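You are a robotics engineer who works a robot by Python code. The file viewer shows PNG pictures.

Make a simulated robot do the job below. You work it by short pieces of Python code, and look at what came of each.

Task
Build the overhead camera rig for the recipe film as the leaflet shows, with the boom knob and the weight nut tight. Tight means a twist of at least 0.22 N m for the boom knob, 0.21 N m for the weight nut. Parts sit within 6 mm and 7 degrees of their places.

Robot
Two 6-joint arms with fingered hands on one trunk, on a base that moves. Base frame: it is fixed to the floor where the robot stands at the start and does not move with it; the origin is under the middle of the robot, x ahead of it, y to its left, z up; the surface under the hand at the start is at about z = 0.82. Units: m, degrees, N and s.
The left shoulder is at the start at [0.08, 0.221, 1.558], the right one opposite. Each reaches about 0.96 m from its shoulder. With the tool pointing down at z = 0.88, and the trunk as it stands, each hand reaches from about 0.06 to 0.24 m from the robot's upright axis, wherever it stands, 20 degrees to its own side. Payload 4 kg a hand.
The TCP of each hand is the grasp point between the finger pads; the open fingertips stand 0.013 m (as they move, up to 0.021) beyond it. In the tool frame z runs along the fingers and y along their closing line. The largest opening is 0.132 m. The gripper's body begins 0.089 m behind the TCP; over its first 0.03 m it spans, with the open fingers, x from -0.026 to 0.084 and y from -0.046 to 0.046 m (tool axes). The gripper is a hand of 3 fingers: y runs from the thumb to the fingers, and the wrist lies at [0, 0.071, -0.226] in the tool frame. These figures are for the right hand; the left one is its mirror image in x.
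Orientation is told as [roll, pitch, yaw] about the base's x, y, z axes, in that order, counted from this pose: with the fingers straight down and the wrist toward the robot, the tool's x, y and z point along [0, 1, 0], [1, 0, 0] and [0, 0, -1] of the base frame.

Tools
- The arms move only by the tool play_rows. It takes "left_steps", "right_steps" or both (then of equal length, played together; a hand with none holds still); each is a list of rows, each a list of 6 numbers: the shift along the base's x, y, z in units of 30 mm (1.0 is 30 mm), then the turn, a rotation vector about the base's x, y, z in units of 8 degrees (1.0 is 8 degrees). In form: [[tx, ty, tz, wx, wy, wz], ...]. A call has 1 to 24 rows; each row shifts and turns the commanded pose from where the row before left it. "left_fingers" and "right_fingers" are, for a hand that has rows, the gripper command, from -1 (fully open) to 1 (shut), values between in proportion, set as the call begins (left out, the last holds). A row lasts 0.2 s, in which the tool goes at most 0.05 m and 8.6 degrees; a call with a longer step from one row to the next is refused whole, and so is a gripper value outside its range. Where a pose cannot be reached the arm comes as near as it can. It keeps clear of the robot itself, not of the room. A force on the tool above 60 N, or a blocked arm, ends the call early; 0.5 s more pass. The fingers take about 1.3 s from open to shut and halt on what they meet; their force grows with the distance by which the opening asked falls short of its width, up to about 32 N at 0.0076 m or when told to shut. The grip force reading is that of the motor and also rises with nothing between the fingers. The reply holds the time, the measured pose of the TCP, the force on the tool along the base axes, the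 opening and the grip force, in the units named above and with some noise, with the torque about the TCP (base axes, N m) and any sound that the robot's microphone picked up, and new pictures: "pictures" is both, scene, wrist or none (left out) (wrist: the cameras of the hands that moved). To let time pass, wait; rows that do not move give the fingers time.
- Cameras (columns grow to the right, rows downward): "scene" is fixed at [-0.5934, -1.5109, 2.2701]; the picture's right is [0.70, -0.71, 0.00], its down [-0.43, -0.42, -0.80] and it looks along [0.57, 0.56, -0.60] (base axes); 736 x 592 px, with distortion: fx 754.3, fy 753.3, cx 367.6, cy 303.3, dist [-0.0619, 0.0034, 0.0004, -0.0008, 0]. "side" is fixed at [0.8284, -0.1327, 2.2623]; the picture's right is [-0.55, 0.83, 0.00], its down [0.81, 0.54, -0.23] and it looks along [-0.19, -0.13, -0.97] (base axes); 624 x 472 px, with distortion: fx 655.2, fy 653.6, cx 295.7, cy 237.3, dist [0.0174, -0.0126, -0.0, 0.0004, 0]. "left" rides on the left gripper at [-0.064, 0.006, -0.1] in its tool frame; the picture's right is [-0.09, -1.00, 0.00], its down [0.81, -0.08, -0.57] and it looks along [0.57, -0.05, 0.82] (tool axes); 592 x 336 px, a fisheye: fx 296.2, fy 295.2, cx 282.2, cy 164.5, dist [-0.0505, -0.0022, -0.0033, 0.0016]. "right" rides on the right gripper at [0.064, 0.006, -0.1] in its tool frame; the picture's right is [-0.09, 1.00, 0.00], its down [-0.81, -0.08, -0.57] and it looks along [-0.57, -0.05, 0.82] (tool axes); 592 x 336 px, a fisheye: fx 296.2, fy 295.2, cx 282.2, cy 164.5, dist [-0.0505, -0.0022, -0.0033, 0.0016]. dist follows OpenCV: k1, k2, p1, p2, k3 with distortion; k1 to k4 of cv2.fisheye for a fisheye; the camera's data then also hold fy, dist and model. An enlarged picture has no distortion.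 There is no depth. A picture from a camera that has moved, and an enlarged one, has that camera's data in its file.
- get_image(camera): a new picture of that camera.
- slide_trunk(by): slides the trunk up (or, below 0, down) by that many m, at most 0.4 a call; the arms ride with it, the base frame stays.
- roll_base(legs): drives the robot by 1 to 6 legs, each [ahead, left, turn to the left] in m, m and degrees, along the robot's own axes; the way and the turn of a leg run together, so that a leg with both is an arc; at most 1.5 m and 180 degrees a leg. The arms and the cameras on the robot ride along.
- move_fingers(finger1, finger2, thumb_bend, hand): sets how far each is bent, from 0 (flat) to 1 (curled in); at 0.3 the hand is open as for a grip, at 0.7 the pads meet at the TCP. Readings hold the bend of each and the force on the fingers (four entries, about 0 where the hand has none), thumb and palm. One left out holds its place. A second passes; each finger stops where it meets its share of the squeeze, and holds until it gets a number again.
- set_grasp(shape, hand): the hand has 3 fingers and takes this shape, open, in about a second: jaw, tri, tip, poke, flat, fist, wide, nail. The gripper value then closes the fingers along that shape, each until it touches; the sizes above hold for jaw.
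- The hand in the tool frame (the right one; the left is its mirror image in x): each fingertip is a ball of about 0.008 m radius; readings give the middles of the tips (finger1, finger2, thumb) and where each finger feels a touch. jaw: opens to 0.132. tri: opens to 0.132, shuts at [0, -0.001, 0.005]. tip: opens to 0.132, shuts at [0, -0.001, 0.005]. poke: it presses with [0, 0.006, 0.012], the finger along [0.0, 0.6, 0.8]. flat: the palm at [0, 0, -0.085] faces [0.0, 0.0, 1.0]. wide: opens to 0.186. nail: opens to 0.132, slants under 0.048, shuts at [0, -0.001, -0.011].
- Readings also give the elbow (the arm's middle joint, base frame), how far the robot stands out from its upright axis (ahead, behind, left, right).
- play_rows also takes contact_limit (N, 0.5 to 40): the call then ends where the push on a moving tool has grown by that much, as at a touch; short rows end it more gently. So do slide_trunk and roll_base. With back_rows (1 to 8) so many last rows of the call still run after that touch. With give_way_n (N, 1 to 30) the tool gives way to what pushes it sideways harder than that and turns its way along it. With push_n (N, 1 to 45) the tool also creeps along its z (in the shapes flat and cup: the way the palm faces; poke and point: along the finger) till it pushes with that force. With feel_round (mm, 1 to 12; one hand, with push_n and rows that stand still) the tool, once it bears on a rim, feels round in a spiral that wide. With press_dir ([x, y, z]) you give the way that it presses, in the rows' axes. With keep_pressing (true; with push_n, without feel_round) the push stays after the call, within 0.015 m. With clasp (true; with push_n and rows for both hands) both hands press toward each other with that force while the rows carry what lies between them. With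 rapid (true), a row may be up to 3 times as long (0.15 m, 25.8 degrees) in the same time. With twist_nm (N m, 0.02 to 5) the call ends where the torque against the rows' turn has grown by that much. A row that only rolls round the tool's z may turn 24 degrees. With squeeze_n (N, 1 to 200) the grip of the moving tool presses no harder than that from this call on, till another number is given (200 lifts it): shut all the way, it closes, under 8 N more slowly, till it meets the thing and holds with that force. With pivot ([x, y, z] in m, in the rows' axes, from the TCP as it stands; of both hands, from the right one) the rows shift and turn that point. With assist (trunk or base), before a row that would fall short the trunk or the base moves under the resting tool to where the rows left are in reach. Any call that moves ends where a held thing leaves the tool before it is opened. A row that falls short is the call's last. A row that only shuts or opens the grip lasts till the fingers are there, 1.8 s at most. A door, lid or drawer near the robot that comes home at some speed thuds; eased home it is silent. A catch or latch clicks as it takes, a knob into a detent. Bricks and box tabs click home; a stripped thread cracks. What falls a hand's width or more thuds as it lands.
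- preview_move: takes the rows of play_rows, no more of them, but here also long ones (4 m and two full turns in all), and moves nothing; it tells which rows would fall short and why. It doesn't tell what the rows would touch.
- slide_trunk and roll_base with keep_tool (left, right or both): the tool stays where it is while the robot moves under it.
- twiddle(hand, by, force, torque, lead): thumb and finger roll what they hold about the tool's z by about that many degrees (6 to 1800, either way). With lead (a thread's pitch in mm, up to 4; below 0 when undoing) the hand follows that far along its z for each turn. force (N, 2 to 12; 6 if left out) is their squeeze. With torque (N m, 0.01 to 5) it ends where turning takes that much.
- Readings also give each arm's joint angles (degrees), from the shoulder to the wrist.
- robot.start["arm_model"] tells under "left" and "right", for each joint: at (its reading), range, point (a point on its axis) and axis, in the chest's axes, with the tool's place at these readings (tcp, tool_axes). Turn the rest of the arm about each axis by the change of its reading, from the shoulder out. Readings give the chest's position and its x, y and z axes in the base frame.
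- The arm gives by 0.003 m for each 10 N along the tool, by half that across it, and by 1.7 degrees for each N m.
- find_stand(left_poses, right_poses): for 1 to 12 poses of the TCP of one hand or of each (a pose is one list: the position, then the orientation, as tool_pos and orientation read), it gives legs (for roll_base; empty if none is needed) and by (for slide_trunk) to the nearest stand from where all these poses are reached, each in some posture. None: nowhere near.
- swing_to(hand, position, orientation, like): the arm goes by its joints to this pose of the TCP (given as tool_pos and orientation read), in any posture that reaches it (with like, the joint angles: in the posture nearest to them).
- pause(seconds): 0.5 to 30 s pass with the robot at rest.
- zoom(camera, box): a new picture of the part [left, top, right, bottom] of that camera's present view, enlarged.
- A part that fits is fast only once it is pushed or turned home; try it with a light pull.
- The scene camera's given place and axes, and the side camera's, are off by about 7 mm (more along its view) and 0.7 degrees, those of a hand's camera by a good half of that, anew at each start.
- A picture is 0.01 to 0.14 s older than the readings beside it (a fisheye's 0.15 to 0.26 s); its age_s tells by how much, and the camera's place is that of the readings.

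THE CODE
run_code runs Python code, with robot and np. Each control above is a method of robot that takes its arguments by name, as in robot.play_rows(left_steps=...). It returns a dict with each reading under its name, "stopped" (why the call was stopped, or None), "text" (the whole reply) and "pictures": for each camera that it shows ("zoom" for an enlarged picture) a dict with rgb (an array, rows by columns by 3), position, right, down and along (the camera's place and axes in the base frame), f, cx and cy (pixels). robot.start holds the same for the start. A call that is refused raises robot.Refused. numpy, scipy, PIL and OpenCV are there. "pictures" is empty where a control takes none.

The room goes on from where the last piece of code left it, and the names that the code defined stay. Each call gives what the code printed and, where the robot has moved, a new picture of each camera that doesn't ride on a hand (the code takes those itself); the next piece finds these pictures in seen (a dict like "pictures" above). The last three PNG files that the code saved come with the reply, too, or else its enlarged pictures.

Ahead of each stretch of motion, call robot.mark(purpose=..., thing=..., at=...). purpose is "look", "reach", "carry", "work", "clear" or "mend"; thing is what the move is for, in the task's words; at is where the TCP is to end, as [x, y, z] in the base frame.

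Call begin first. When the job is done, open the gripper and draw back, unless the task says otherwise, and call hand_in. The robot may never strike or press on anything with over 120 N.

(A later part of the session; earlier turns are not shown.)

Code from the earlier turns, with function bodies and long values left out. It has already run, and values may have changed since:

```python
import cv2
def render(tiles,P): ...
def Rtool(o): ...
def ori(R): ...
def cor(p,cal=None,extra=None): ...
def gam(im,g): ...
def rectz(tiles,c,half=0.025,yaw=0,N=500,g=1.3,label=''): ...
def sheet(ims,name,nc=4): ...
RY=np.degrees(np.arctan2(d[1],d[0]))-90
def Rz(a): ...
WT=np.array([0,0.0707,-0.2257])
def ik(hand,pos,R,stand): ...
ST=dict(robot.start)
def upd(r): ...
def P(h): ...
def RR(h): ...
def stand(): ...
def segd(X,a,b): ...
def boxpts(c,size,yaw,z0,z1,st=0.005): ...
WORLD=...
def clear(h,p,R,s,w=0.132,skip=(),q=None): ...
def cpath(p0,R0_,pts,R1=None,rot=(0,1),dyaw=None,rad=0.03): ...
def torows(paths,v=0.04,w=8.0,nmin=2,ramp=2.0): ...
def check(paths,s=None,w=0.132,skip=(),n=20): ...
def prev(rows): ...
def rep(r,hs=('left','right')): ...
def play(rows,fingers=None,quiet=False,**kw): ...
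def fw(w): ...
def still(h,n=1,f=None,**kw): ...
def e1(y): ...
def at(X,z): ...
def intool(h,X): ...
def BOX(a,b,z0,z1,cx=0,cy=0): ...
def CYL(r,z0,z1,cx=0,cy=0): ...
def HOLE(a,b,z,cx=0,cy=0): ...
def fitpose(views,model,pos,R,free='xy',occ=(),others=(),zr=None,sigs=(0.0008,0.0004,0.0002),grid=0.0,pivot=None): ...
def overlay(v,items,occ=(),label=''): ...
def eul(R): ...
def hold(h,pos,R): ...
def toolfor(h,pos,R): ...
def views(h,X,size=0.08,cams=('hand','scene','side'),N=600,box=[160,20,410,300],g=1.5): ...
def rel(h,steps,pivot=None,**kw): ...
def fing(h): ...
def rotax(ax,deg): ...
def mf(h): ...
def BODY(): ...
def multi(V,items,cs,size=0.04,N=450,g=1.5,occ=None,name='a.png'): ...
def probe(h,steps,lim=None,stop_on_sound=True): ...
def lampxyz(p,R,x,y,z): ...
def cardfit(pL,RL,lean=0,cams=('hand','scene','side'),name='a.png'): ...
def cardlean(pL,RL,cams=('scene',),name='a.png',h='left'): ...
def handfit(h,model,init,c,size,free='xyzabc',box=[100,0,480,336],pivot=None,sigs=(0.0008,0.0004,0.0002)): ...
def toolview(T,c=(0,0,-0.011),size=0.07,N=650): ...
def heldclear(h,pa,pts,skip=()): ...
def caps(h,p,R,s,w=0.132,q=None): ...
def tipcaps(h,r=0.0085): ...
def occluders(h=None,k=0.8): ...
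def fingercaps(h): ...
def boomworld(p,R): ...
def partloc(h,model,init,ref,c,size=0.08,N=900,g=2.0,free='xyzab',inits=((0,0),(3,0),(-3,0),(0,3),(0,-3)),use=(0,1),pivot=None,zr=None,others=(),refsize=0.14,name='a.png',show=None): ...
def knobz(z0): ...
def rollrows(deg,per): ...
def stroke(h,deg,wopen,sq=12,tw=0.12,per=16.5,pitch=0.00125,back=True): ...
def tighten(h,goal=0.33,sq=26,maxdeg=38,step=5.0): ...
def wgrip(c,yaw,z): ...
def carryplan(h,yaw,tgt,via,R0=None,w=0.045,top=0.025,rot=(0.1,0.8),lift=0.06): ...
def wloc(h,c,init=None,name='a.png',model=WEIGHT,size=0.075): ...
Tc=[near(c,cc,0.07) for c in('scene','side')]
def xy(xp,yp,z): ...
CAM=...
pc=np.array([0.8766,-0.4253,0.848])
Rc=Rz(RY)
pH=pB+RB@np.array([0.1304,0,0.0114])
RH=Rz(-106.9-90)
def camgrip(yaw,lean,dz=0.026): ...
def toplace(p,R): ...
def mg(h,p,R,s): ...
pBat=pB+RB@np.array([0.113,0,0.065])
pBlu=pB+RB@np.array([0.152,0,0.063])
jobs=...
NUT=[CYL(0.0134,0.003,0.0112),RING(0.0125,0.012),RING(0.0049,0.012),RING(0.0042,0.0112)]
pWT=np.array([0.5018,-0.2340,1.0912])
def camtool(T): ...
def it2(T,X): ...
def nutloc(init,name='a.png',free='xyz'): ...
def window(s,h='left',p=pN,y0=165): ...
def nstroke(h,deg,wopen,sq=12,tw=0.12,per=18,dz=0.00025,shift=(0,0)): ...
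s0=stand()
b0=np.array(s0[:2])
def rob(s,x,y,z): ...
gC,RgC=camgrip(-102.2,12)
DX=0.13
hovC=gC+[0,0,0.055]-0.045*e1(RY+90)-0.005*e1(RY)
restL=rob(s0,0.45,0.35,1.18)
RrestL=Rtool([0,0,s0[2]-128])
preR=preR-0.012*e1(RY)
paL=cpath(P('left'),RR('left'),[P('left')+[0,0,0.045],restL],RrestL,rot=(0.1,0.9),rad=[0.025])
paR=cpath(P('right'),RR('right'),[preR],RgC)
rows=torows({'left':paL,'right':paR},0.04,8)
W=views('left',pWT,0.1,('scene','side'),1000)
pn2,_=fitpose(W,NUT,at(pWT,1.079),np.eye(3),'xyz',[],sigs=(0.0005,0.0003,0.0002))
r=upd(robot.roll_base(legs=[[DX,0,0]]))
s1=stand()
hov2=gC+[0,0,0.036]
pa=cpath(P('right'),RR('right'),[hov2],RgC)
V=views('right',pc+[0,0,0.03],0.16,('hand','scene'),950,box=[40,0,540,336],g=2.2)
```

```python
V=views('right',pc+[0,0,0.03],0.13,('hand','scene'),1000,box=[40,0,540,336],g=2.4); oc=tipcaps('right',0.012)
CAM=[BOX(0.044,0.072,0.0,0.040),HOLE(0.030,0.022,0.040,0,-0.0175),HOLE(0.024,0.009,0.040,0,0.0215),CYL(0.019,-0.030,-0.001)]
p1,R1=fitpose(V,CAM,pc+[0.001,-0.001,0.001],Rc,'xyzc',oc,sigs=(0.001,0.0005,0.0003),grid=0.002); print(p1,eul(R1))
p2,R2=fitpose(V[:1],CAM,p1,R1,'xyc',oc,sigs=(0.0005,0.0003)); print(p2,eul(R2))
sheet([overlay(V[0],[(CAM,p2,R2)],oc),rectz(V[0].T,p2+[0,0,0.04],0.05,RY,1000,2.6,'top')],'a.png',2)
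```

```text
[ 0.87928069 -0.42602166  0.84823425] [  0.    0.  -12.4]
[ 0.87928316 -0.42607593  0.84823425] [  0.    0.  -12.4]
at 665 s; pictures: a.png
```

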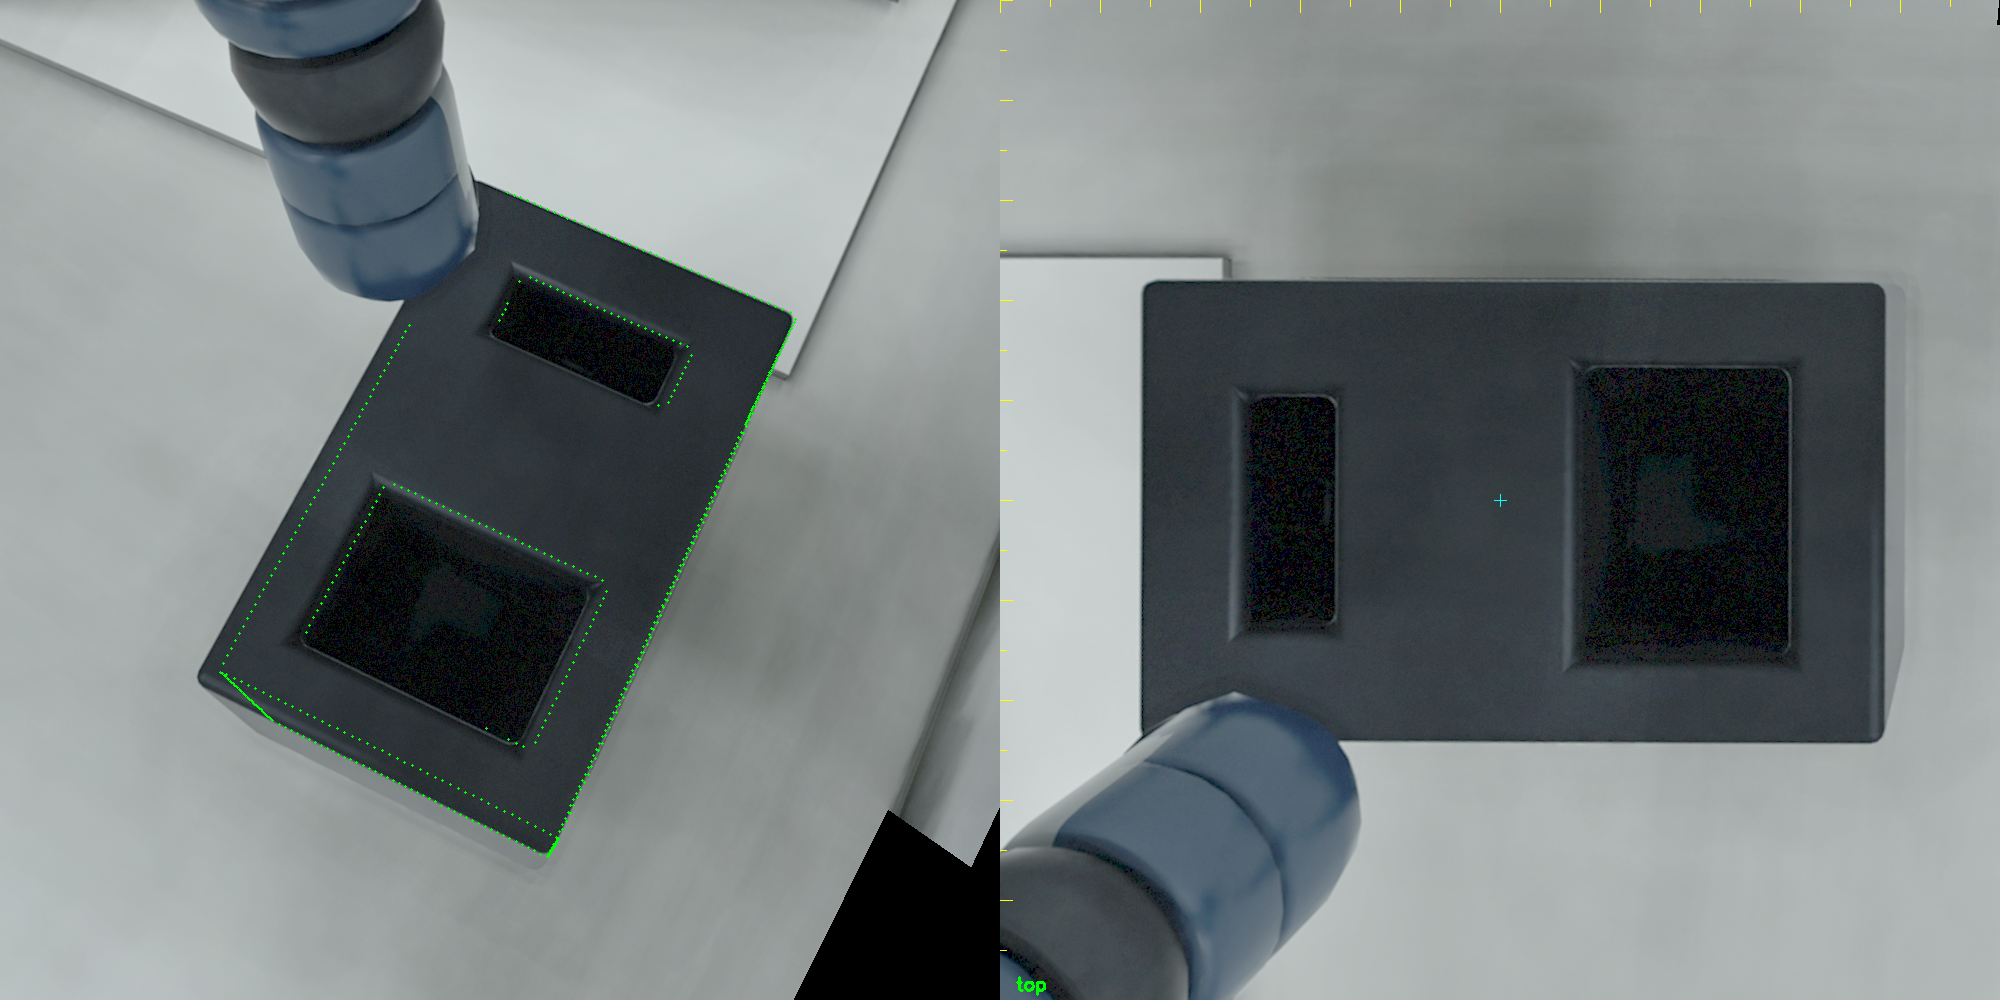

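```python
ims=[]
for T_,nm in((V[0].T,'hand'),(Tc[0],'scene'),(Tc[1],'side')):
    ims.append(rectz(T_,np.array([0.8775,-0.4262,0.890]),0.05,RY,650,2.6,nm))
# side faces from the scene camera
def face(T_,c,ex,half,N,g):
    s=(np.arange(N)-N/2)*(2*half/N); Pp=np.asarray(c)+s[None,:,None]*ex-s[:,None,None]*np.array([0,0,1.]); im=np.ascontiguousarray(gam(render([cor(t) for t in T_],Pp),g))
    for m in np.arange(-half,half+1e-6,0.005):
        q=int(round(N/2+m*N/2/half)); cv2.line(im,(q,0),(q,8),(255,255,0),1); cv2.line(im,(0,q),(8,q),(255,255,0),1)
    cv2.drawMarker(im,(N//2,N//2),(0,255,255),cv2.MARKER_CROSS,12,1); return im
c0=np.array([0.8775,-0.4262,0.86])
ims.append(face(Tc[0],c0-0.0225*e1(RY),e1(RY-90),0.05,650,2.6)); ims.append(face(Tc[0],c0-0.0365*e1(RY+90),e1(RY),0.05,650,2.6)); ims.append(face(Tc[0],c0,e1(-45),0.05,650,2.6))
sheet(ims,'a.png',3)
```

```text
at 665 s; pictures: a.png
```

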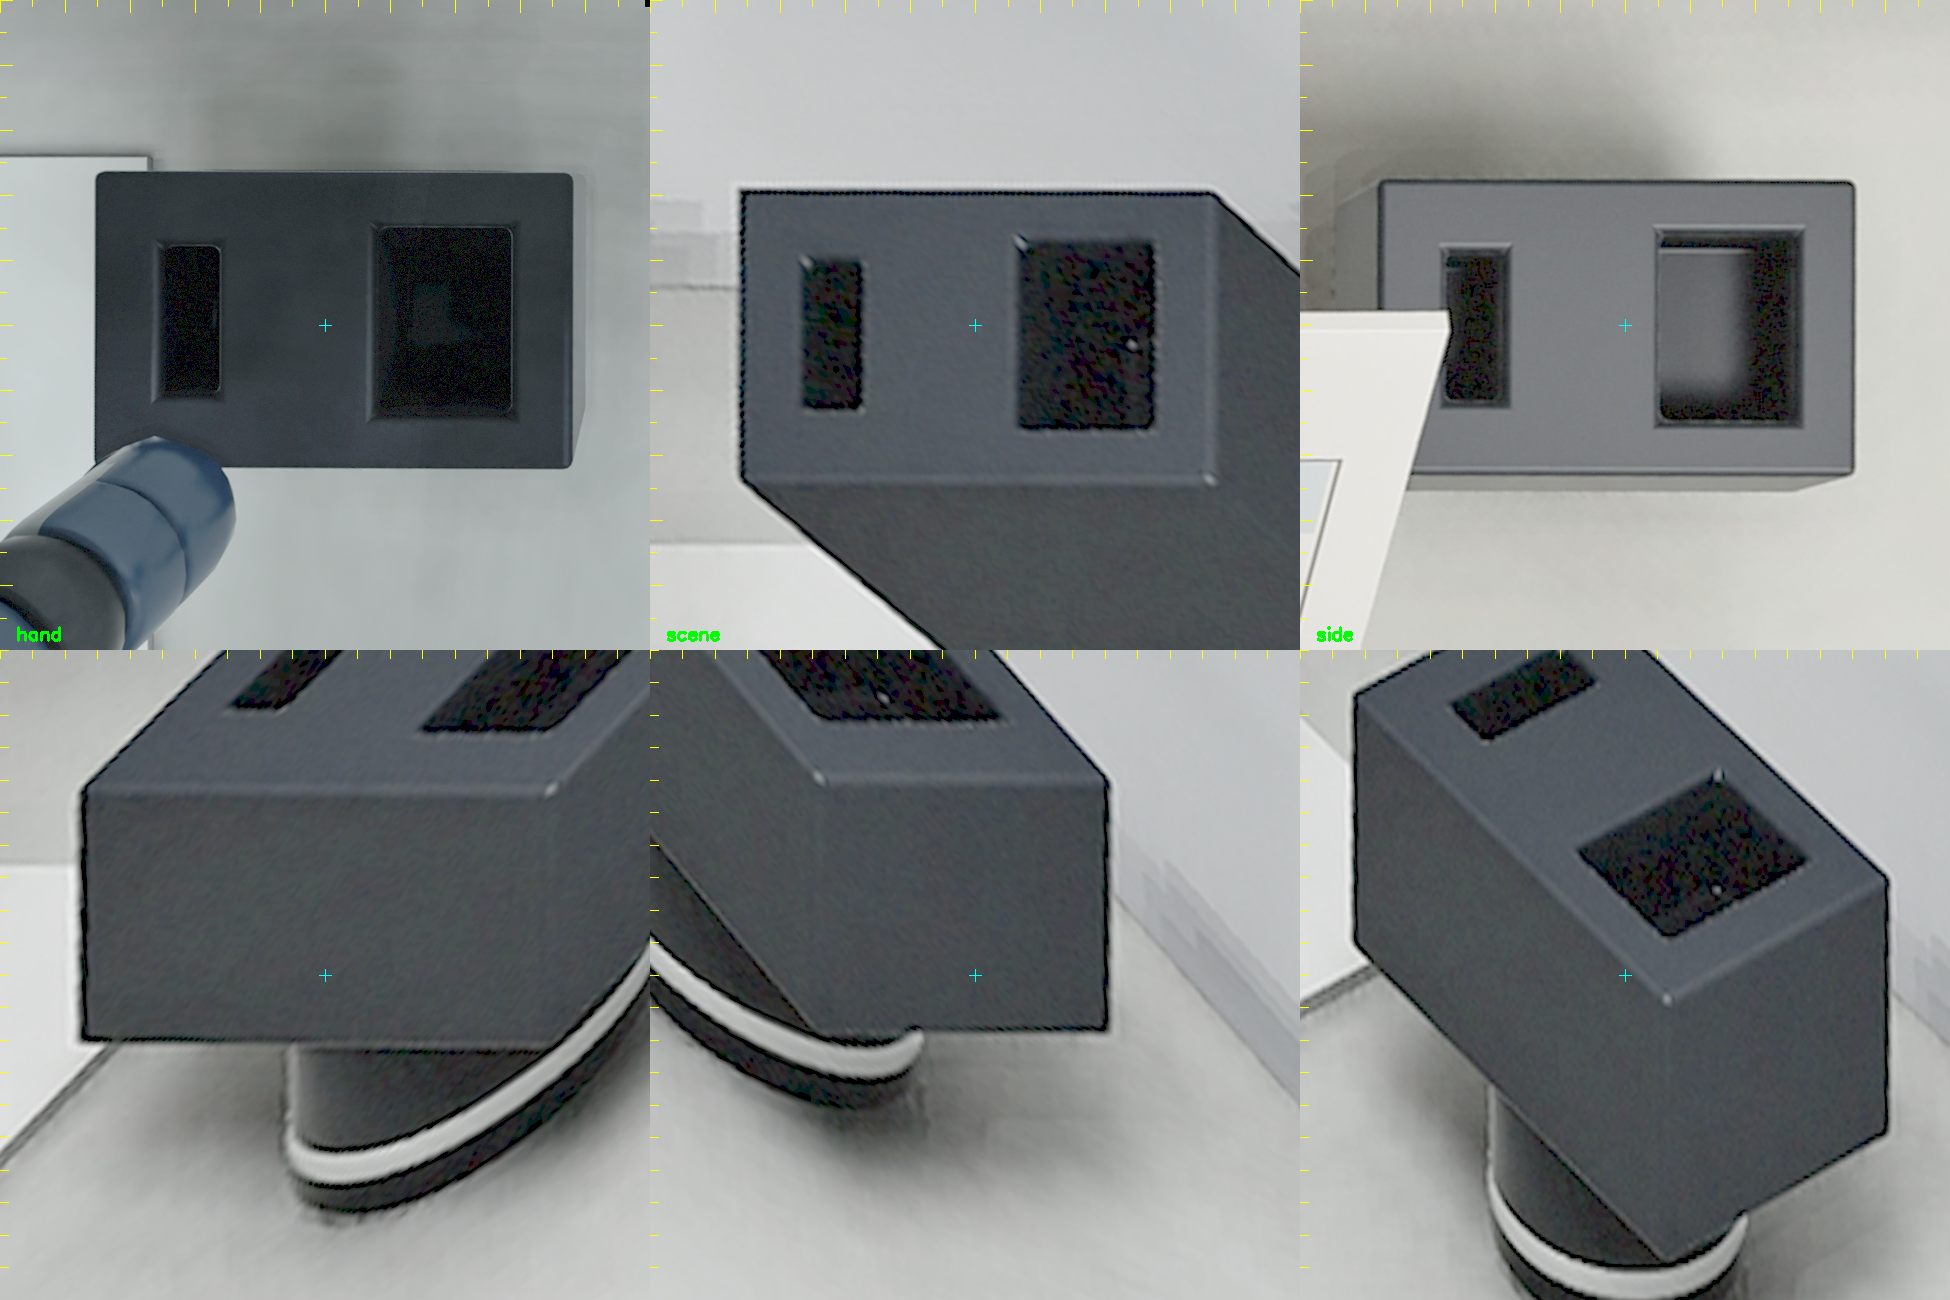

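```python
CAM=[BOX(0.045,0.073,0.0,0.039),HOLE(0.0295,0.0215,0.039,0,-0.0174),HOLE(0.0235,0.0095,0.039,0,0.0217),CYL(0.019,-0.031,-0.001)]
pc=np.array([0.878,-0.4277,0.8503]); Rc=Rz(-12.3)
gC,RgC=camgrip(-102.3,12,0.025)
WORLD['cam']=boxpts(pc[:2],(0.045,0.073),RY,0.85,0.889,0.004)
pa=cpath(P('right'),RR('right'),[gC+[0,0,0.042],gC],RgC,rad=[0.012])
print([clear('right',*pa[i],stand(),0.087) for i in range(0,201,20)])
rows=torows({'right':pa},0.016,8)
r=play({'right':np.vstack([rows['right'],np.zeros((2,6))])}); fing('right')
V=views('right',pc+[0,0,0.03],0.14,('hand','scene'),1000,box=[40,0,540,336],g=2.4); oc=tipcaps('right',0.012)
p2,R2=fitpose(V[:1],CAM,pc,Rc,'xyc',oc,sigs=(0.0008,0.0004,0.0003)); print(p2,eul(R2),it2(V[0].T,p2+[0,0,0.025]),intool('right',p2+[0,0,0.025]))
sheet([overlay(v,[(CAM,p2,R2)],oc) for v in V],'a.png',2)
```

```text
[(0.03, 'tip', 'cam'), (0.028, 'tip', 'cam'), (0.026, 'tip', 'cam'), (0.024, 'tip', 'cam'), (0.022, 'tip', 'cam'), (0.021, 'tip', 'cam'), (0.015, 'tip', 'cam'), (0.009, 'tip', 'cam'), (0.006, 'tip', 'cam'), (0.006, 'tip', 'cam'), (0.006, 'tip', 'cam')]
t 667.0 stopped None
 right [0.8776, -0.4287, 0.8838] [12.0, 0.0, -102.3] F[-1.1, 0.0, 0.4] T[0.02, 0.0, 0.02] w 0.0864 g 0.1
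 left_mean force: [-0.02, -0.26, 0.4] | right_mean force: [-0.24, 0.22, -0.38] | right joints allow a turn about the tool's z of: [70.0, -80.0]
  tips [[0.0117, 0.0512, 0.0052], [-0.0118, 0.0523, 0.0046], [0.0005, -0.052, 0.0039]] forces [0.0, 0.1, 0.0, 0.0, 0.1, 0.0] bend [0.43, 0.43, 0.44]
[ 0.87868057 -0.42482957  0.8503    ] [  0.    0.  -12.5] [-0.6  -2.88  5.47] [-1.54 -4.01  8.36]
at 667 s; pictures: scene, side, a.png
```

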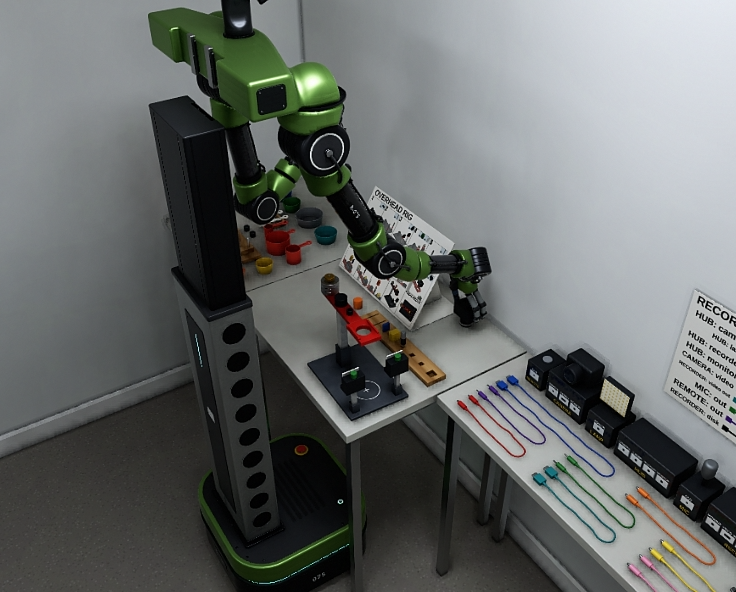

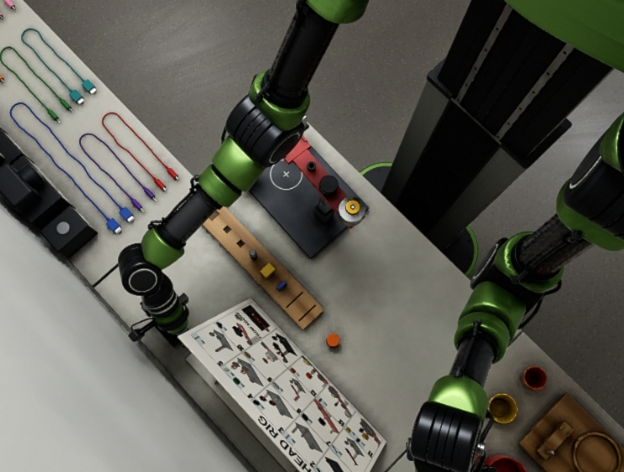

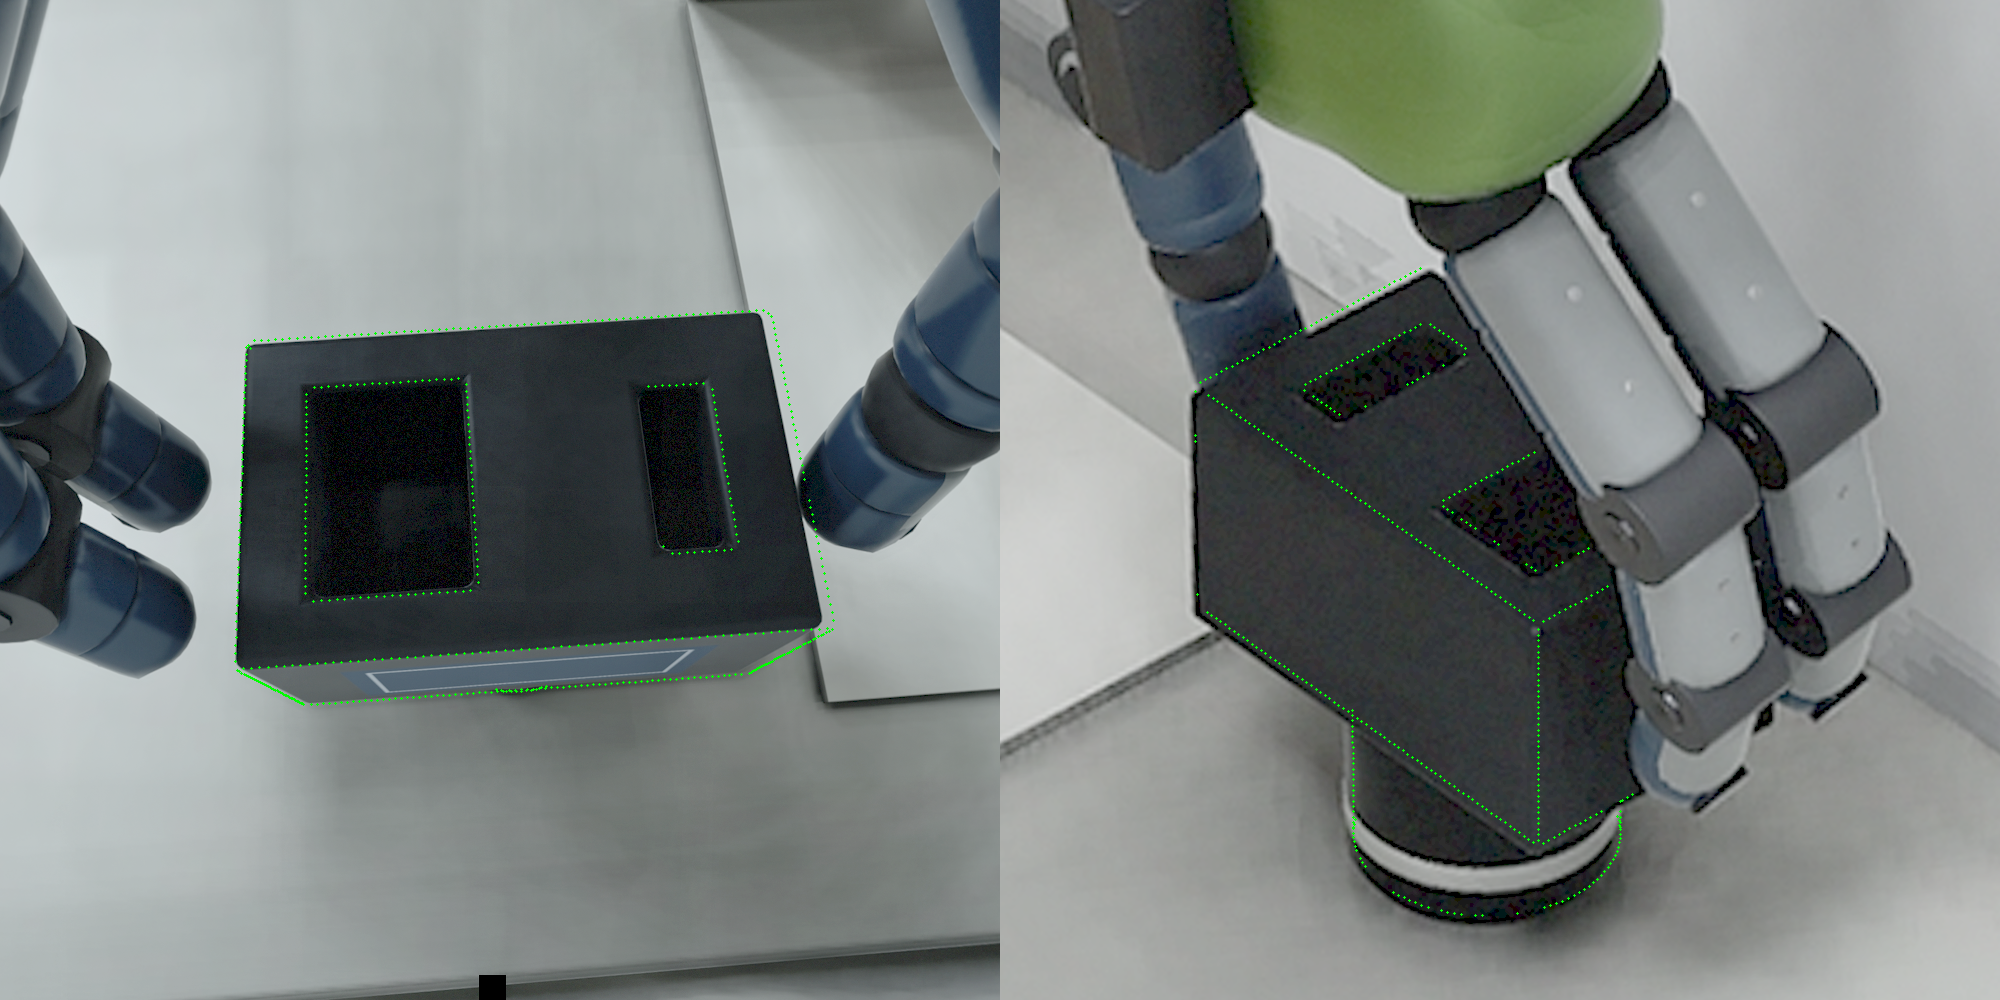

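```python
d=RR('right')@np.array([0,-2,0])
r=rel('right',[((d[0],d[1],-2),None,1)],quiet=True)
r=still('right',1,f=1,squeeze_n=20); r=still('right',1,quiet=True); fing('right'); print(ST['right_grip_force'],mf('right'))
V=views('right',pc+[0,0,0.03],0.14,('hand','scene'),1000,box=[40,0,540,336],g=2.4); oc=tipcaps('right',0.012)
ps,Rs=fitpose(V[1:],CAM,pc,Rc,'xy',oc,sigs=(0.0008,0.0004,0.0003)); print('scene',ps)
p2,R2=fitpose(V[:1],CAM,p2,Rc,'xyzc',oc,sigs=(0.0008,0.0004,0.0003)); print(p2,eul(R2),it2(V[0].T,p2+[0,0,0.025]),intool('right',p2+[0,0,0.025]))
sheet([overlay(V[0],[(CAM,p2,R2)],oc),overlay(V[1],[(CAM,ps,Rs)],oc)],'a.png',2); Tg=V[0].T
```

```text
t 669.1 stopped None
 right [0.8772, -0.4253, 0.8803] [12.0, -0.1, -102.3] F[-0.1, -0.2, 0.2] T[-0.01, 0.0, 0.01] w 0.0676 g 20.4
 left_mean force: [-0.05, -0.01, 0.09] | right_mean force: [0.05, 0.2, 0.19] | right_touch: [[0.0126, 0.0385, 0.0052], [-0.0112, 0.0377, 0.0049], [-0.0003, -0.0359, 0.0041]] | right joints allow a turn about the tool's z of: [70.0, -70.0]
  tips [[0.0119, 0.0427, 0.0047], [-0.0123, 0.0428, 0.005], [0.0002, -0.0421, 0.0048]] forces [10.1, 10.2, 0.0, 0.0, 20.4, 0.0] bend [0.49, 0.49, 0.5]
20.1 [ 0.48  0.13 -0.2 ]
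scene [ 0.87691611 -0.42591815  0.8503    ]
[ 0.87815781 -0.42628606  0.8502828 ] [  0.   0. -12.] [-0.79  0.43  4.52] [0.17 0.73 5.17]
at 669 s; pictures: scene, side, a.png
```

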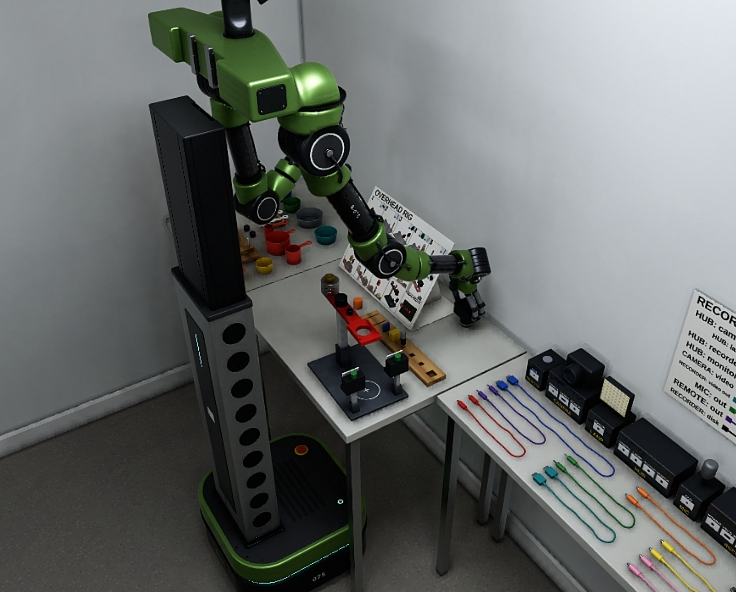

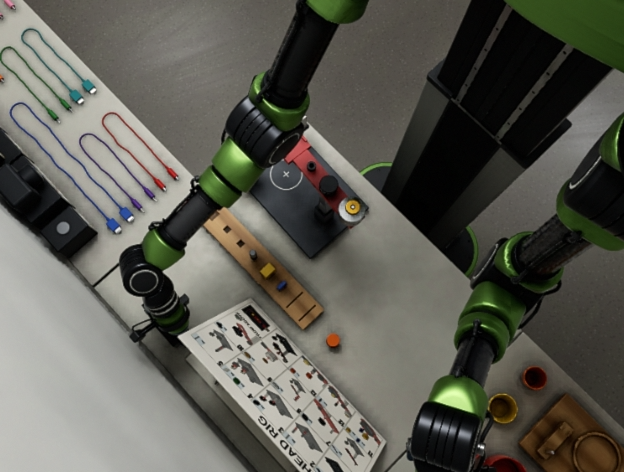

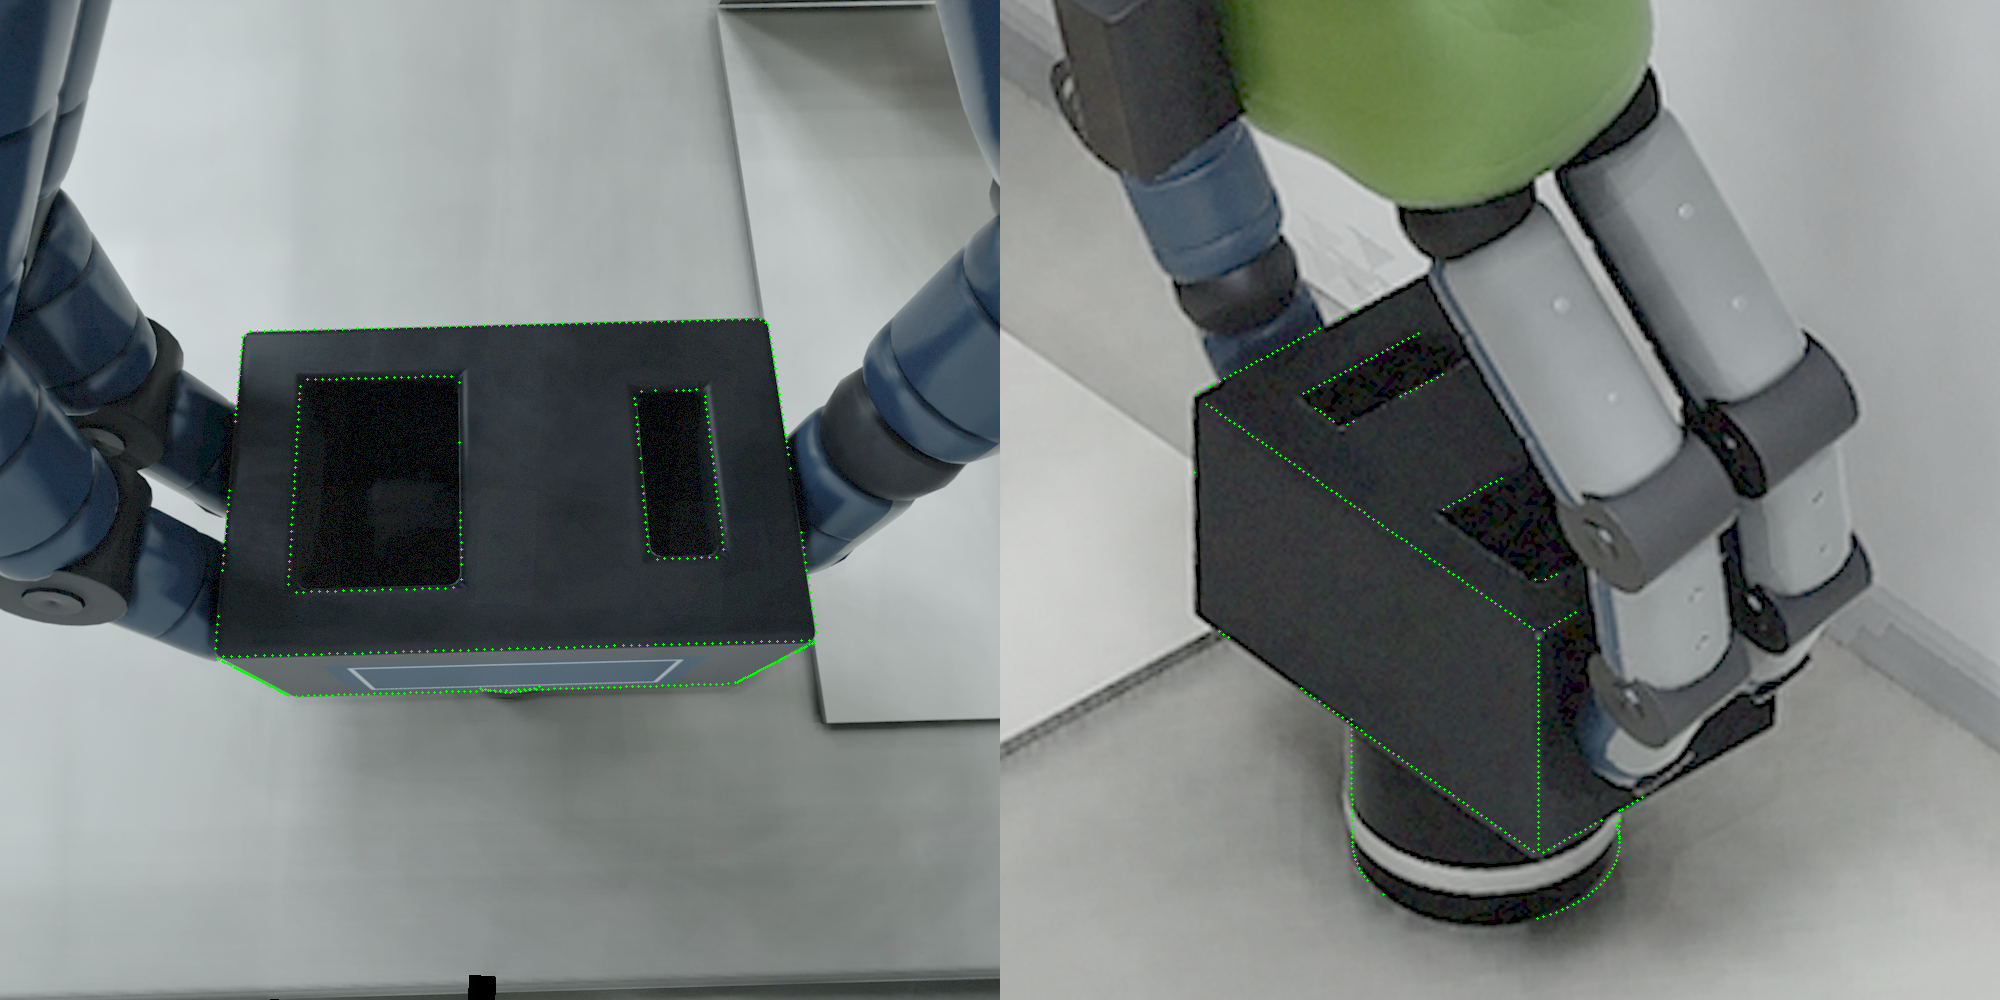

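```python
hold('right',np.array([0.8776,-0.4260,0.8503]),Rz(-12.1)); WORLD.pop('cam',None)
CAMPTS=np.vstack([boxpts((0,0),(0.045,0.073),0,0,0.039,0.012),np.array([[0.019*np.cos(a),0.019*np.sin(a),z] for a in np.linspace(0,6.28,12) for z in(-0.031,-0.015)])])
tH,RtH=toolfor('right',pH,RH); print(tH,ori(RtH))
best=[]
for x in(0.06,0.09,0.12,0.15):
  for y in(-0.03,0.0,0.03,0.06):
    for hd in(-54,-60,-66,-72):
        s=(x,y,hd,1.585); m0=min(mg('right',tH,RtH,s)[0],mg('right',tH+[0,0,0.05],RtH,s)[0])
        mb=min(mg('left',jobs['bat'][0],Rtool([0,0,167.8]),s)[0],mg('left',pBat+[0,0,0.03],Rtool([0,0,165]),s)[0])
        mu=min(mg('left',jobs['blue'][0],Rtool([0,0,77.8]),s)[0],mg('left',pBlu+[0,0,0.03],Rtool([0,0,75]),s)[0])
        best.append((min(m0,mb,mu),round(m0),round(mb),round(mu),x,y,hd))
for b in sorted(best,reverse=True)[:14]: print(b[1:])
```

```text
[ 0.44421133 -0.42636909  1.07199125] [12.  -0.1 72.9]
(15, 16, 17, 0.12, 0.06, -66)
(13, 14, 14, 0.15, 0.06, -66)
(16, 13, 14, 0.15, 0.06, -72)
(13, 14, 18, 0.12, 0.03, -72)
(12, 13, 18, 0.12, 0.0, -72)
(12, 13, 17, 0.12, 0.06, -60)
(12, 15, 17, 0.12, 0.03, -66)
(13, 12, 14, 0.15, 0.03, -72)
(12, 16, 21, 0.09, 0.0, -66)
(11, 18, 14, 0.06, 0.0, -60)
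(11, 16, 16, 0.09, 0.03, -60)
(10, 16, 14, 0.15, 0.06, -60)
(10, 13, 14, 0.15, 0.03, -66)
(10, 11, 14, 0.15, 0.0, -72)
at 669 s; pictures: none, as the robot has not moved
```

```python
def armclear(h,p,R,s,keys=('wts','boom','knob','leaf','lampF')):
    q,m,D=ik(h,p,R,s)
    if q is None: return (-1,)
    return min((round(float(segd(WORLD[k],a,b).min()-r),3),nm,k) for k in keys for nm,a,b,r in caps(h,p,R,s,0.04,q) if nm in('upper','fore','wrist','flange','cam'))
res=[]
for b in sorted(best,reverse=True)[:30]:
    s=(b[4],b[5],b[6],1.585)
    c=[armclear('left',jobs['bat'][0],Rtool([0,0,167.8]),s),armclear('left',jobs['blue'][0],Rtool([0,0,77.8]),s),max(armclear('left',jobs['mic'][0],Rtool([0,0,y]),s)+(y,) for y in(60,75,90,105,120)),max(armclear('left',jobs['foam'][0],Rtool([0,0,y]),s)+(y,) for y in(60,75,90,105,120))]
    print(b[1:],c)
```

```text
(15, 16, 17, 0.12, 0.06, -66) [(-0.008, 'fore', 'wts'), (0.051, 'cam', 'leaf'), (0.065, 'fore', 'wts', 60), (0.062, 'cam', 'leaf', 120)]
(13, 14, 14, 0.15, 0.06, -66) [(-0.006, 'fore', 'wts'), (0.051, 'cam', 'leaf'), (0.065, 'fore', 'wts', 60), (0.062, 'cam', 'leaf', 120)]
(16, 13, 14, 0.15, 0.06, -72) [(-0.01, 'fore', 'wts'), (0.051, 'cam', 'leaf'), (0.057, 'fore', 'wts', 60), (0.062, 'cam', 'leaf', 120)]
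(13, 14, 18, 0.12, 0.03, -72) [(-0.017, 'fore', 'wts'), (0.051, 'cam', 'leaf'), (0.046, 'fore', 'wts', 60), (0.062, 'cam', 'leaf', 120)]
(12, 13, 18, 0.12, 0.0, -72) [(-0.021, 'fore', 'wts'), (0.051, 'cam', 'leaf'), (0.037, 'fore', 'wts', 60), (0.062, 'cam', 'leaf', 120)]
(12, 13, 17, 0.12, 0.06, -60) [(-0.003, 'fore', 'wts'), (0.051, 'cam', 'leaf'), (0.078, 'fore', 'wts', 60), (0.062, 'cam', 'leaf', 120)]
(12, 15, 17, 0.12, 0.03, -66) [(-0.014, 'fore', 'wts'), (0.051, 'cam', 'leaf'), (0.054, 'fore', 'wts', 60), (0.062, 'cam', 'leaf', 120)]
(13, 12, 14, 0.15, 0.03, -72) [(-0.014, 'fore', 'wts'), (0.051, 'cam', 'leaf'), (0.048, 'fore', 'wts', 60), (0.062, 'cam', 'leaf', 120)]
(12, 16, 21, 0.09, 0.0, -66) [(-0.019, 'fore', 'wts'), (0.051, 'cam', 'leaf'), (0.045, 'fore', 'wts', 60), (0.062, 'cam', 'leaf', 120)]
(11, 18, 14, 0.06, 0.0, -60) [(-0.013, 'fore', 'wts'), (0.051, 'cam', 'leaf'), (0.064, 'fore', 'wts', 60), (0.062, 'cam', 'leaf', 120)]
(11, 16, 16, 0.09, 0.03, -60) [(-0.009, 'fore', 'wts'), (0.051, 'cam', 'leaf'), (0.069, 'fore', 'wts', 60), (0.062, 'cam', 'leaf', 120)]
(10, 16, 14, 0.15, 0.06, -60) [(-0.002, 'fore', 'wts'), (0.051, 'cam', 'leaf'), (0.074, 'fore', 'wts', 60), (0.062, 'cam', 'leaf', 120)]
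(10, 13, 14, 0.15, 0.03, -66) [(-0.011, 'fore', 'wts'), (0.051, 'cam', 'leaf'), (0.055, 'fore', 'wts', 60), (0.062, 'cam', 'leaf', 120)]
(10, 11, 14, 0.15, 0.0, -72) [(-0.019, 'fore', 'wts'), (0.051, 'cam', 'leaf'), (0.04, 'fore', 'wts', 60), (0.062, 'cam', 'leaf', 120)]
(9, 13, 19, 0.12, -0.03, -72) [(-0.024, 'fore', 'wts'), (0.042, 'fore', 'wts'), (0.028, 'fore', 'wts', 60), (0.062, 'cam', 'leaf', 120)]
(9, 16, 18, 0.12, 0.03, -60) [(-0.009, 'fore', 'wts'), (0.051, 'cam', 'leaf'), (0.063, 'fore', 'wts', 60), (0.062, 'cam', 'leaf', 120)]
(9, 14, 18, 0.12, 0.0, -66) [(-0.018, 'fore', 'wts'), (0.051, 'cam', 'leaf'), (0.044, 'fore', 'wts', 60), (0.062, 'cam', 'leaf', 120)]
(9, 16, 22, 0.09, -0.03, -66) [(-0.022, 'fore', 'wts'), (0.046, 'fore', 'wts'), (0.036, 'fore', 'wts', 60), (0.062, 'cam', 'leaf', 120)]
(9, 19, 19, 0.06, -0.03, -60) [(-0.018, 'fore', 'wts'), (0.051, 'cam', 'leaf'), (0.049, 'fore', 'wts', 60), (0.062, 'cam', 'leaf', 120)]
(8, 17, 21, 0.09, 0.0, -60) [(-0.015, 'fore', 'wts'), (0.051, 'cam', 'leaf'), (0.055, 'fore', 'wts', 60), (0.062, 'cam', 'leaf', 120)]
(7, 14, 14, 0.15, 0.03, -60) [(-0.007, 'fore', 'wts'), (0.051, 'cam', 'leaf'), (0.063, 'fore', 'wts', 60), (0.062, 'cam', 'leaf', 120)]
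(7, 12, 14, 0.15, 0.0, -66) [(-0.015, 'fore', 'wts'), (0.051, 'cam', 'leaf'), (0.047, 'fore', 'wts', 60), (0.062, 'cam', 'leaf', 120)]
(7, 10, 15, 0.15, -0.03, -72) [(-0.022, 'fore', 'wts'), (0.047, 'fore', 'wts'), (0.031, 'fore', 'wts', 60), (0.062, 'cam', 'leaf', 120)]
(7, 14, 17, 0.12, 0.03, -54) [(-0.004, 'fore', 'wts'), (0.051, 'cam', 'leaf'), (0.076, 'fore', 'wts', 60), (0.062, 'cam', 'leaf', 120)]
(6, 15, 18, 0.12, 0.0, -60) [(-0.015, 'fore', 'wts'), (0.051, 'cam', 'leaf'), (0.052, 'fore', 'wts', 60), (0.062, 'cam', 'leaf', 120)]
(6, 13, 18, 0.12, -0.03, -66) [(-0.022, 'fore', 'wts'), (0.049, 'fore', 'wts'), (0.035, 'fore', 'wts', 60), (0.062, 'cam', 'leaf', 120)]
(6, 16, 22, 0.09, -0.03, -60) [(-0.02, 'fore', 'wts'), (0.051, 'cam', 'leaf'), (0.044, 'fore', 'wts', 60), (0.062, 'cam', 'leaf', 120)]
(6, 17, 16, 0.09, 0.0, -54) [(-0.01, 'fore', 'wts'), (0.051, 'cam', 'leaf'), (0.068, 'fore', 'wts', 60), (0.062, 'cam', 'leaf', 120)]
(5, 16, 15, 0.15, 0.03, -54) [(-0.003, 'fore', 'wts'), (0.051, 'cam', 'leaf'), (0.071, 'fore', 'wts', 60), (0.062, 'cam', 'leaf', 120)]
(5, 18, 13, 0.06, -0.03, -54) [(-0.013, 'fore', 'wts'), (0.051, 'cam', 'leaf'), (0.063, 'fore', 'wts', 60), (0.062, 'cam', 'leaf', 120)]
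at 669 s; pictures: none, as the robot has not moved
```

```python
res=[]
for x in(0.03,0.06,0.09,0.12,0.15,0.18):
  for y in(0.0,0.03,0.06,0.09,0.12,0.15):
    for hd in(-48,-54,-60,-66,-72,-78):
        s=(x,y,hd,1.585); m0=min(mg('right',tH,RtH,s)[0],mg('right',tH+[0,0,0.05],RtH,s)[0])
        if m0<7: continue
        mu=min(mg('left',jobs['blue'][0],Rtool([0,0,77.8]),s)[0],mg('left',pBlu+[0,0,0.03],Rtool([0,0,75]),s)[0])
        if mu<7: continue
        for yw in(167.8,-12.2):
          for ln in(-15,0,10,20):
            R=rotax(e1(RY),-ln)@Rtool([0,0,yw])
            mb=min(mg('left',jobs['bat'][0],R,s)[0],mg('left',pBat+[0,0,0.03],Rz(-2.7)@R,s)[0],mg('left',pBat+[0,0,0.055],Rz(-2.7)@R,s)[0])
            if mb<4: continue
            c=armclear('left',jobs['bat'][0],R,s)
            if c[0]>0.012: res.append((min(m0,mb,mu),round(m0),round(mb),round(mu),x,y,hd,yw,ln,c))
for yw in(167.8,-12.2):
  for ln in(-15,0,10,20):
    rr=sorted([r_ for r_ in res if r_[7]==yw and r_[8]==ln],reverse=True)[:3]
    for r_ in rr: print(r_[1:])
print(rotax(e1(RY),-10)@Rtool([0,0,167.8])[:,2])
```

```text
(19, 12, 11, 0.18, 0.15, -66, 167.8, 10, (0.013, 'fore', 'wts'))
(16, 22, 14, 0.15, 0.12, -66, 167.8, 20, (0.019, 'wrist', 'wts'))
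(16, 26, 14, 0.15, 0.09, -66, 167.8, 20, (0.017, 'fore', 'wts'))
(13, 23, 14, 0.15, 0.09, -60, 167.8, 20, (0.019, 'fore', 'wts'))
[-0.03670025 -0.16972561 -0.98480775]
at 669 s; pictures: none, as the robot has not moved
```

```python
res=[]
def batR(ln,mu): return rotax(e1(RY+90),mu)@rotax(e1(RY),-ln)@Rtool([0,0,167.8])
print(np.round(batR(0,8)@WT,3),np.round(batR(0,0)@WT,3))
for x in(0.12,0.15,0.18,0.21):
  for y in(0.06,0.09,0.12,0.15):
    for hd in(-54,-60,-66,-72):
        s=(x,y,hd,1.585); m0=min(mg('right',tH,RtH,s)[0],mg('right',tH+[0,0,0.05],RtH,s)[0])
        if m0<7: continue
        mu_=min(mg('left',jobs['blue'][0],Rtool([0,0,77.8]),s)[0],mg('left',pBlu+[0,0,0.03],Rtool([0,0,75]),s)[0])
        if mu_<7: continue
        for ln in(0,6,12):
          for mu in(0,4,7):
            R=batR(ln,mu)
            mb=min(mg('left',jobs['bat'][0],R,s)[0],mg('left',pBat+[0,0,0.03],Rz(-2.7)@R,s)[0],mg('left',pBat+[0,0,0.055],Rz(-2.7)@R,s)[0])
            if mb<7: continue
            c=armclear('left',jobs['bat'][0],R,s)
            res.append((c[0],round(m0),round(mb),round(mu_),x,y,hd,ln,mu,c[1:]))
for ln in(0,6,12):
  for mu in(0,4,7):
    for r_ in sorted([r_ for r_ in res if r_[7]==ln and r_[8]==mu],reverse=True)[:2]: print(r_)
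```

```text
[-0.038  0.008  0.233] [-0.069  0.015  0.226]
(0.01, 19, 12, 8, 0.21, 0.15, -72, 0, 0, ('fore', 'wts'))
(0.009, 16, 11, 8, 0.21, 0.12, -66, 0, 0, ('fore', 'wts'))
(0.023, 19, 11, 8, 0.21, 0.15, -72, 0, 4, ('fore', 'wts'))
(0.022, 16, 10, 8, 0.21, 0.12, -66, 0, 4, ('fore', 'wts'))
(0.032, 16, 10, 8, 0.21, 0.12, -66, 0, 7, ('fore', 'wts'))
(0.03, 11, 10, 8, 0.21, 0.09, -60, 0, 7, ('fore', 'wts'))
(0.013, 20, 11, 8, 0.21, 0.15, -66, 6, 0, ('fore', 'wts'))
(0.012, 14, 13, 8, 0.21, 0.12, -60, 6, 0, ('fore', 'wts'))
(0.026, 14, 12, 8, 0.21, 0.12, -60, 6, 4, ('fore', 'wts'))
(0.025, 10, 13, 9, 0.21, 0.09, -54, 6, 4, ('fore', 'wts'))
(0.035, 10, 11, 9, 0.21, 0.09, -54, 6, 7, ('fore', 'wts'))
(0.033, 19, 13, 8, 0.21, 0.15, -72, 6, 7, ('fore', 'wts'))
(0.016, 20, 17, 8, 0.21, 0.15, -66, 12, 0, ('fore', 'wts'))
(0.016, 14, 18, 8, 0.21, 0.12, -60, 12, 0, ('fore', 'wts'))
(0.03, 20, 16, 8, 0.21, 0.15, -66, 12, 4, ('fore', 'wts'))
(0.029, 14, 17, 8, 0.21, 0.12, -60, 12, 4, ('fore', 'wts'))
(0.039, 20, 14, 8, 0.21, 0.15, -66, 12, 7, ('fore', 'wts'))
(0.039, 14, 16, 8, 0.21, 0.12, -60, 12, 7, ('fore', 'wts'))
at 669 s; pictures: none, as the robot has not moved
```

```python
S2=(0.15,0.085,-64,1.585); s1=stand()
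print('place',mg('right',tH,RtH,S2)[0],'blue',mg('left',jobs['blue'][0],Rtool([0,0,77.8]),S2)[0],mg('left',pBlu+[0,0,0.03],Rtool([0,0,75]),S2)[0])
for ln,mu in((8,4),(10,5),(12,6)): R=batR(ln,mu); print(ln,mu,armclear('left',jobs['bat'][0],R,S2),mg('left',jobs['bat'][0],R,S2)[0],mg('left',pBat+[0,0,0.05],Rz(-2.7)@R,S2)[0])
def arcleg(sa,sb):
    th=np.radians(sb[2]-sa[2]); d=Rz(-sa[2]-np.degrees(th)/2)@np.array([sb[0]-sa[0],sb[1]-sa[1],0])/np.sinc(th/2/np.pi); return [d[0],d[1],np.degrees(th)]
def along(sa,leg,u,arc=True):
    th=leg[2]*u; d=np.array([leg[0],leg[1],0])*u
    d=Rz(sa[2]+th/2)@d*np.sinc(np.radians(th)/2/np.pi) if arc else Rz(sa[2])@d
    return (sa[0]+d[0],sa[1]+d[1],sa[2]+th,sa[3])
def legclear(s):
    o=[]
    for L in((0.345,-0.475),(0.48,0.15),(0.49,0.2)):
        d=np.abs((Rz(-s[2])@np.array([L[0]-s[0],L[1]-s[1],0]))[:2])-[0.26-0.09,0.24-0.09]; o.append(round(float(np.linalg.norm(np.maximum(d,0))+min(d.max(),0)-0.09-0.025),3))
    return min(o)
leg=arcleg(s1,S2); print(leg)
for arc in(True,False): print(arc,[legclear(along(s1,leg,u,arc)) for u in np.linspace(0,1,11)],along(s1,leg,1,arc))
def ride(p,R,sa,sb): Q=Rz(sb[2]-sa[2]); return np.array([sb[0],sb[1],0])+Q@(p-np.array([sa[0],sa[1],0])),Q@R
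pe,Re=ride(tH+[0,0,0.085],RtH,S2,s1); print('end pose in the present stand',pe,ori(Re),Rz(-s1[2])@(pe-[s1[0],s1[1],0]))
print('left after',ride(P('left'),RR('left'),s1,S2)[0])
```

```text
place 20.68992123087861 blue 22.149127203547557 13.973706311864447
8 4 (0.015, 'fore', 'wts') 20.908122436041342 16.84846950595538
10 5 (0.019, 'fore', 'wts') 21.83752471702427 17.75435433715907
12 6 (0.023, 'fore', 'wts') 22.590883816799078 18.709620563794743
[np.float64(-0.28208985210370185), np.float64(0.07847161525114649), np.float64(-51.6371242426147)]
True [0.053, 0.05, 0.046, 0.057, 0.059, 0.059, 0.06, 0.06, 0.06, 0.06, 0.06] (np.float64(0.15000000000000002), np.float64(0.08499999999999999), np.float64(-64.0), 1.5844)
False [0.053, 0.048, 0.042, 0.048, 0.067, 0.092, 0.107, 0.123, 0.141, 0.161, 0.182] (np.float64(0.05868025826902784), np.float64(-0.006101828136571064), np.float64(-64.0), 1.5844)
end pose in the present stand [ 0.90098944 -0.2298361   1.15699125] [ 1.20000000e+01 -1.00000000e-01  1.24537124e+02] [0.58858925 0.04026593 1.15699125]
left after [ 0.65989269 -0.16740852  1.1772    ]
at 669 s; pictures: none, as the robot has not moved
```

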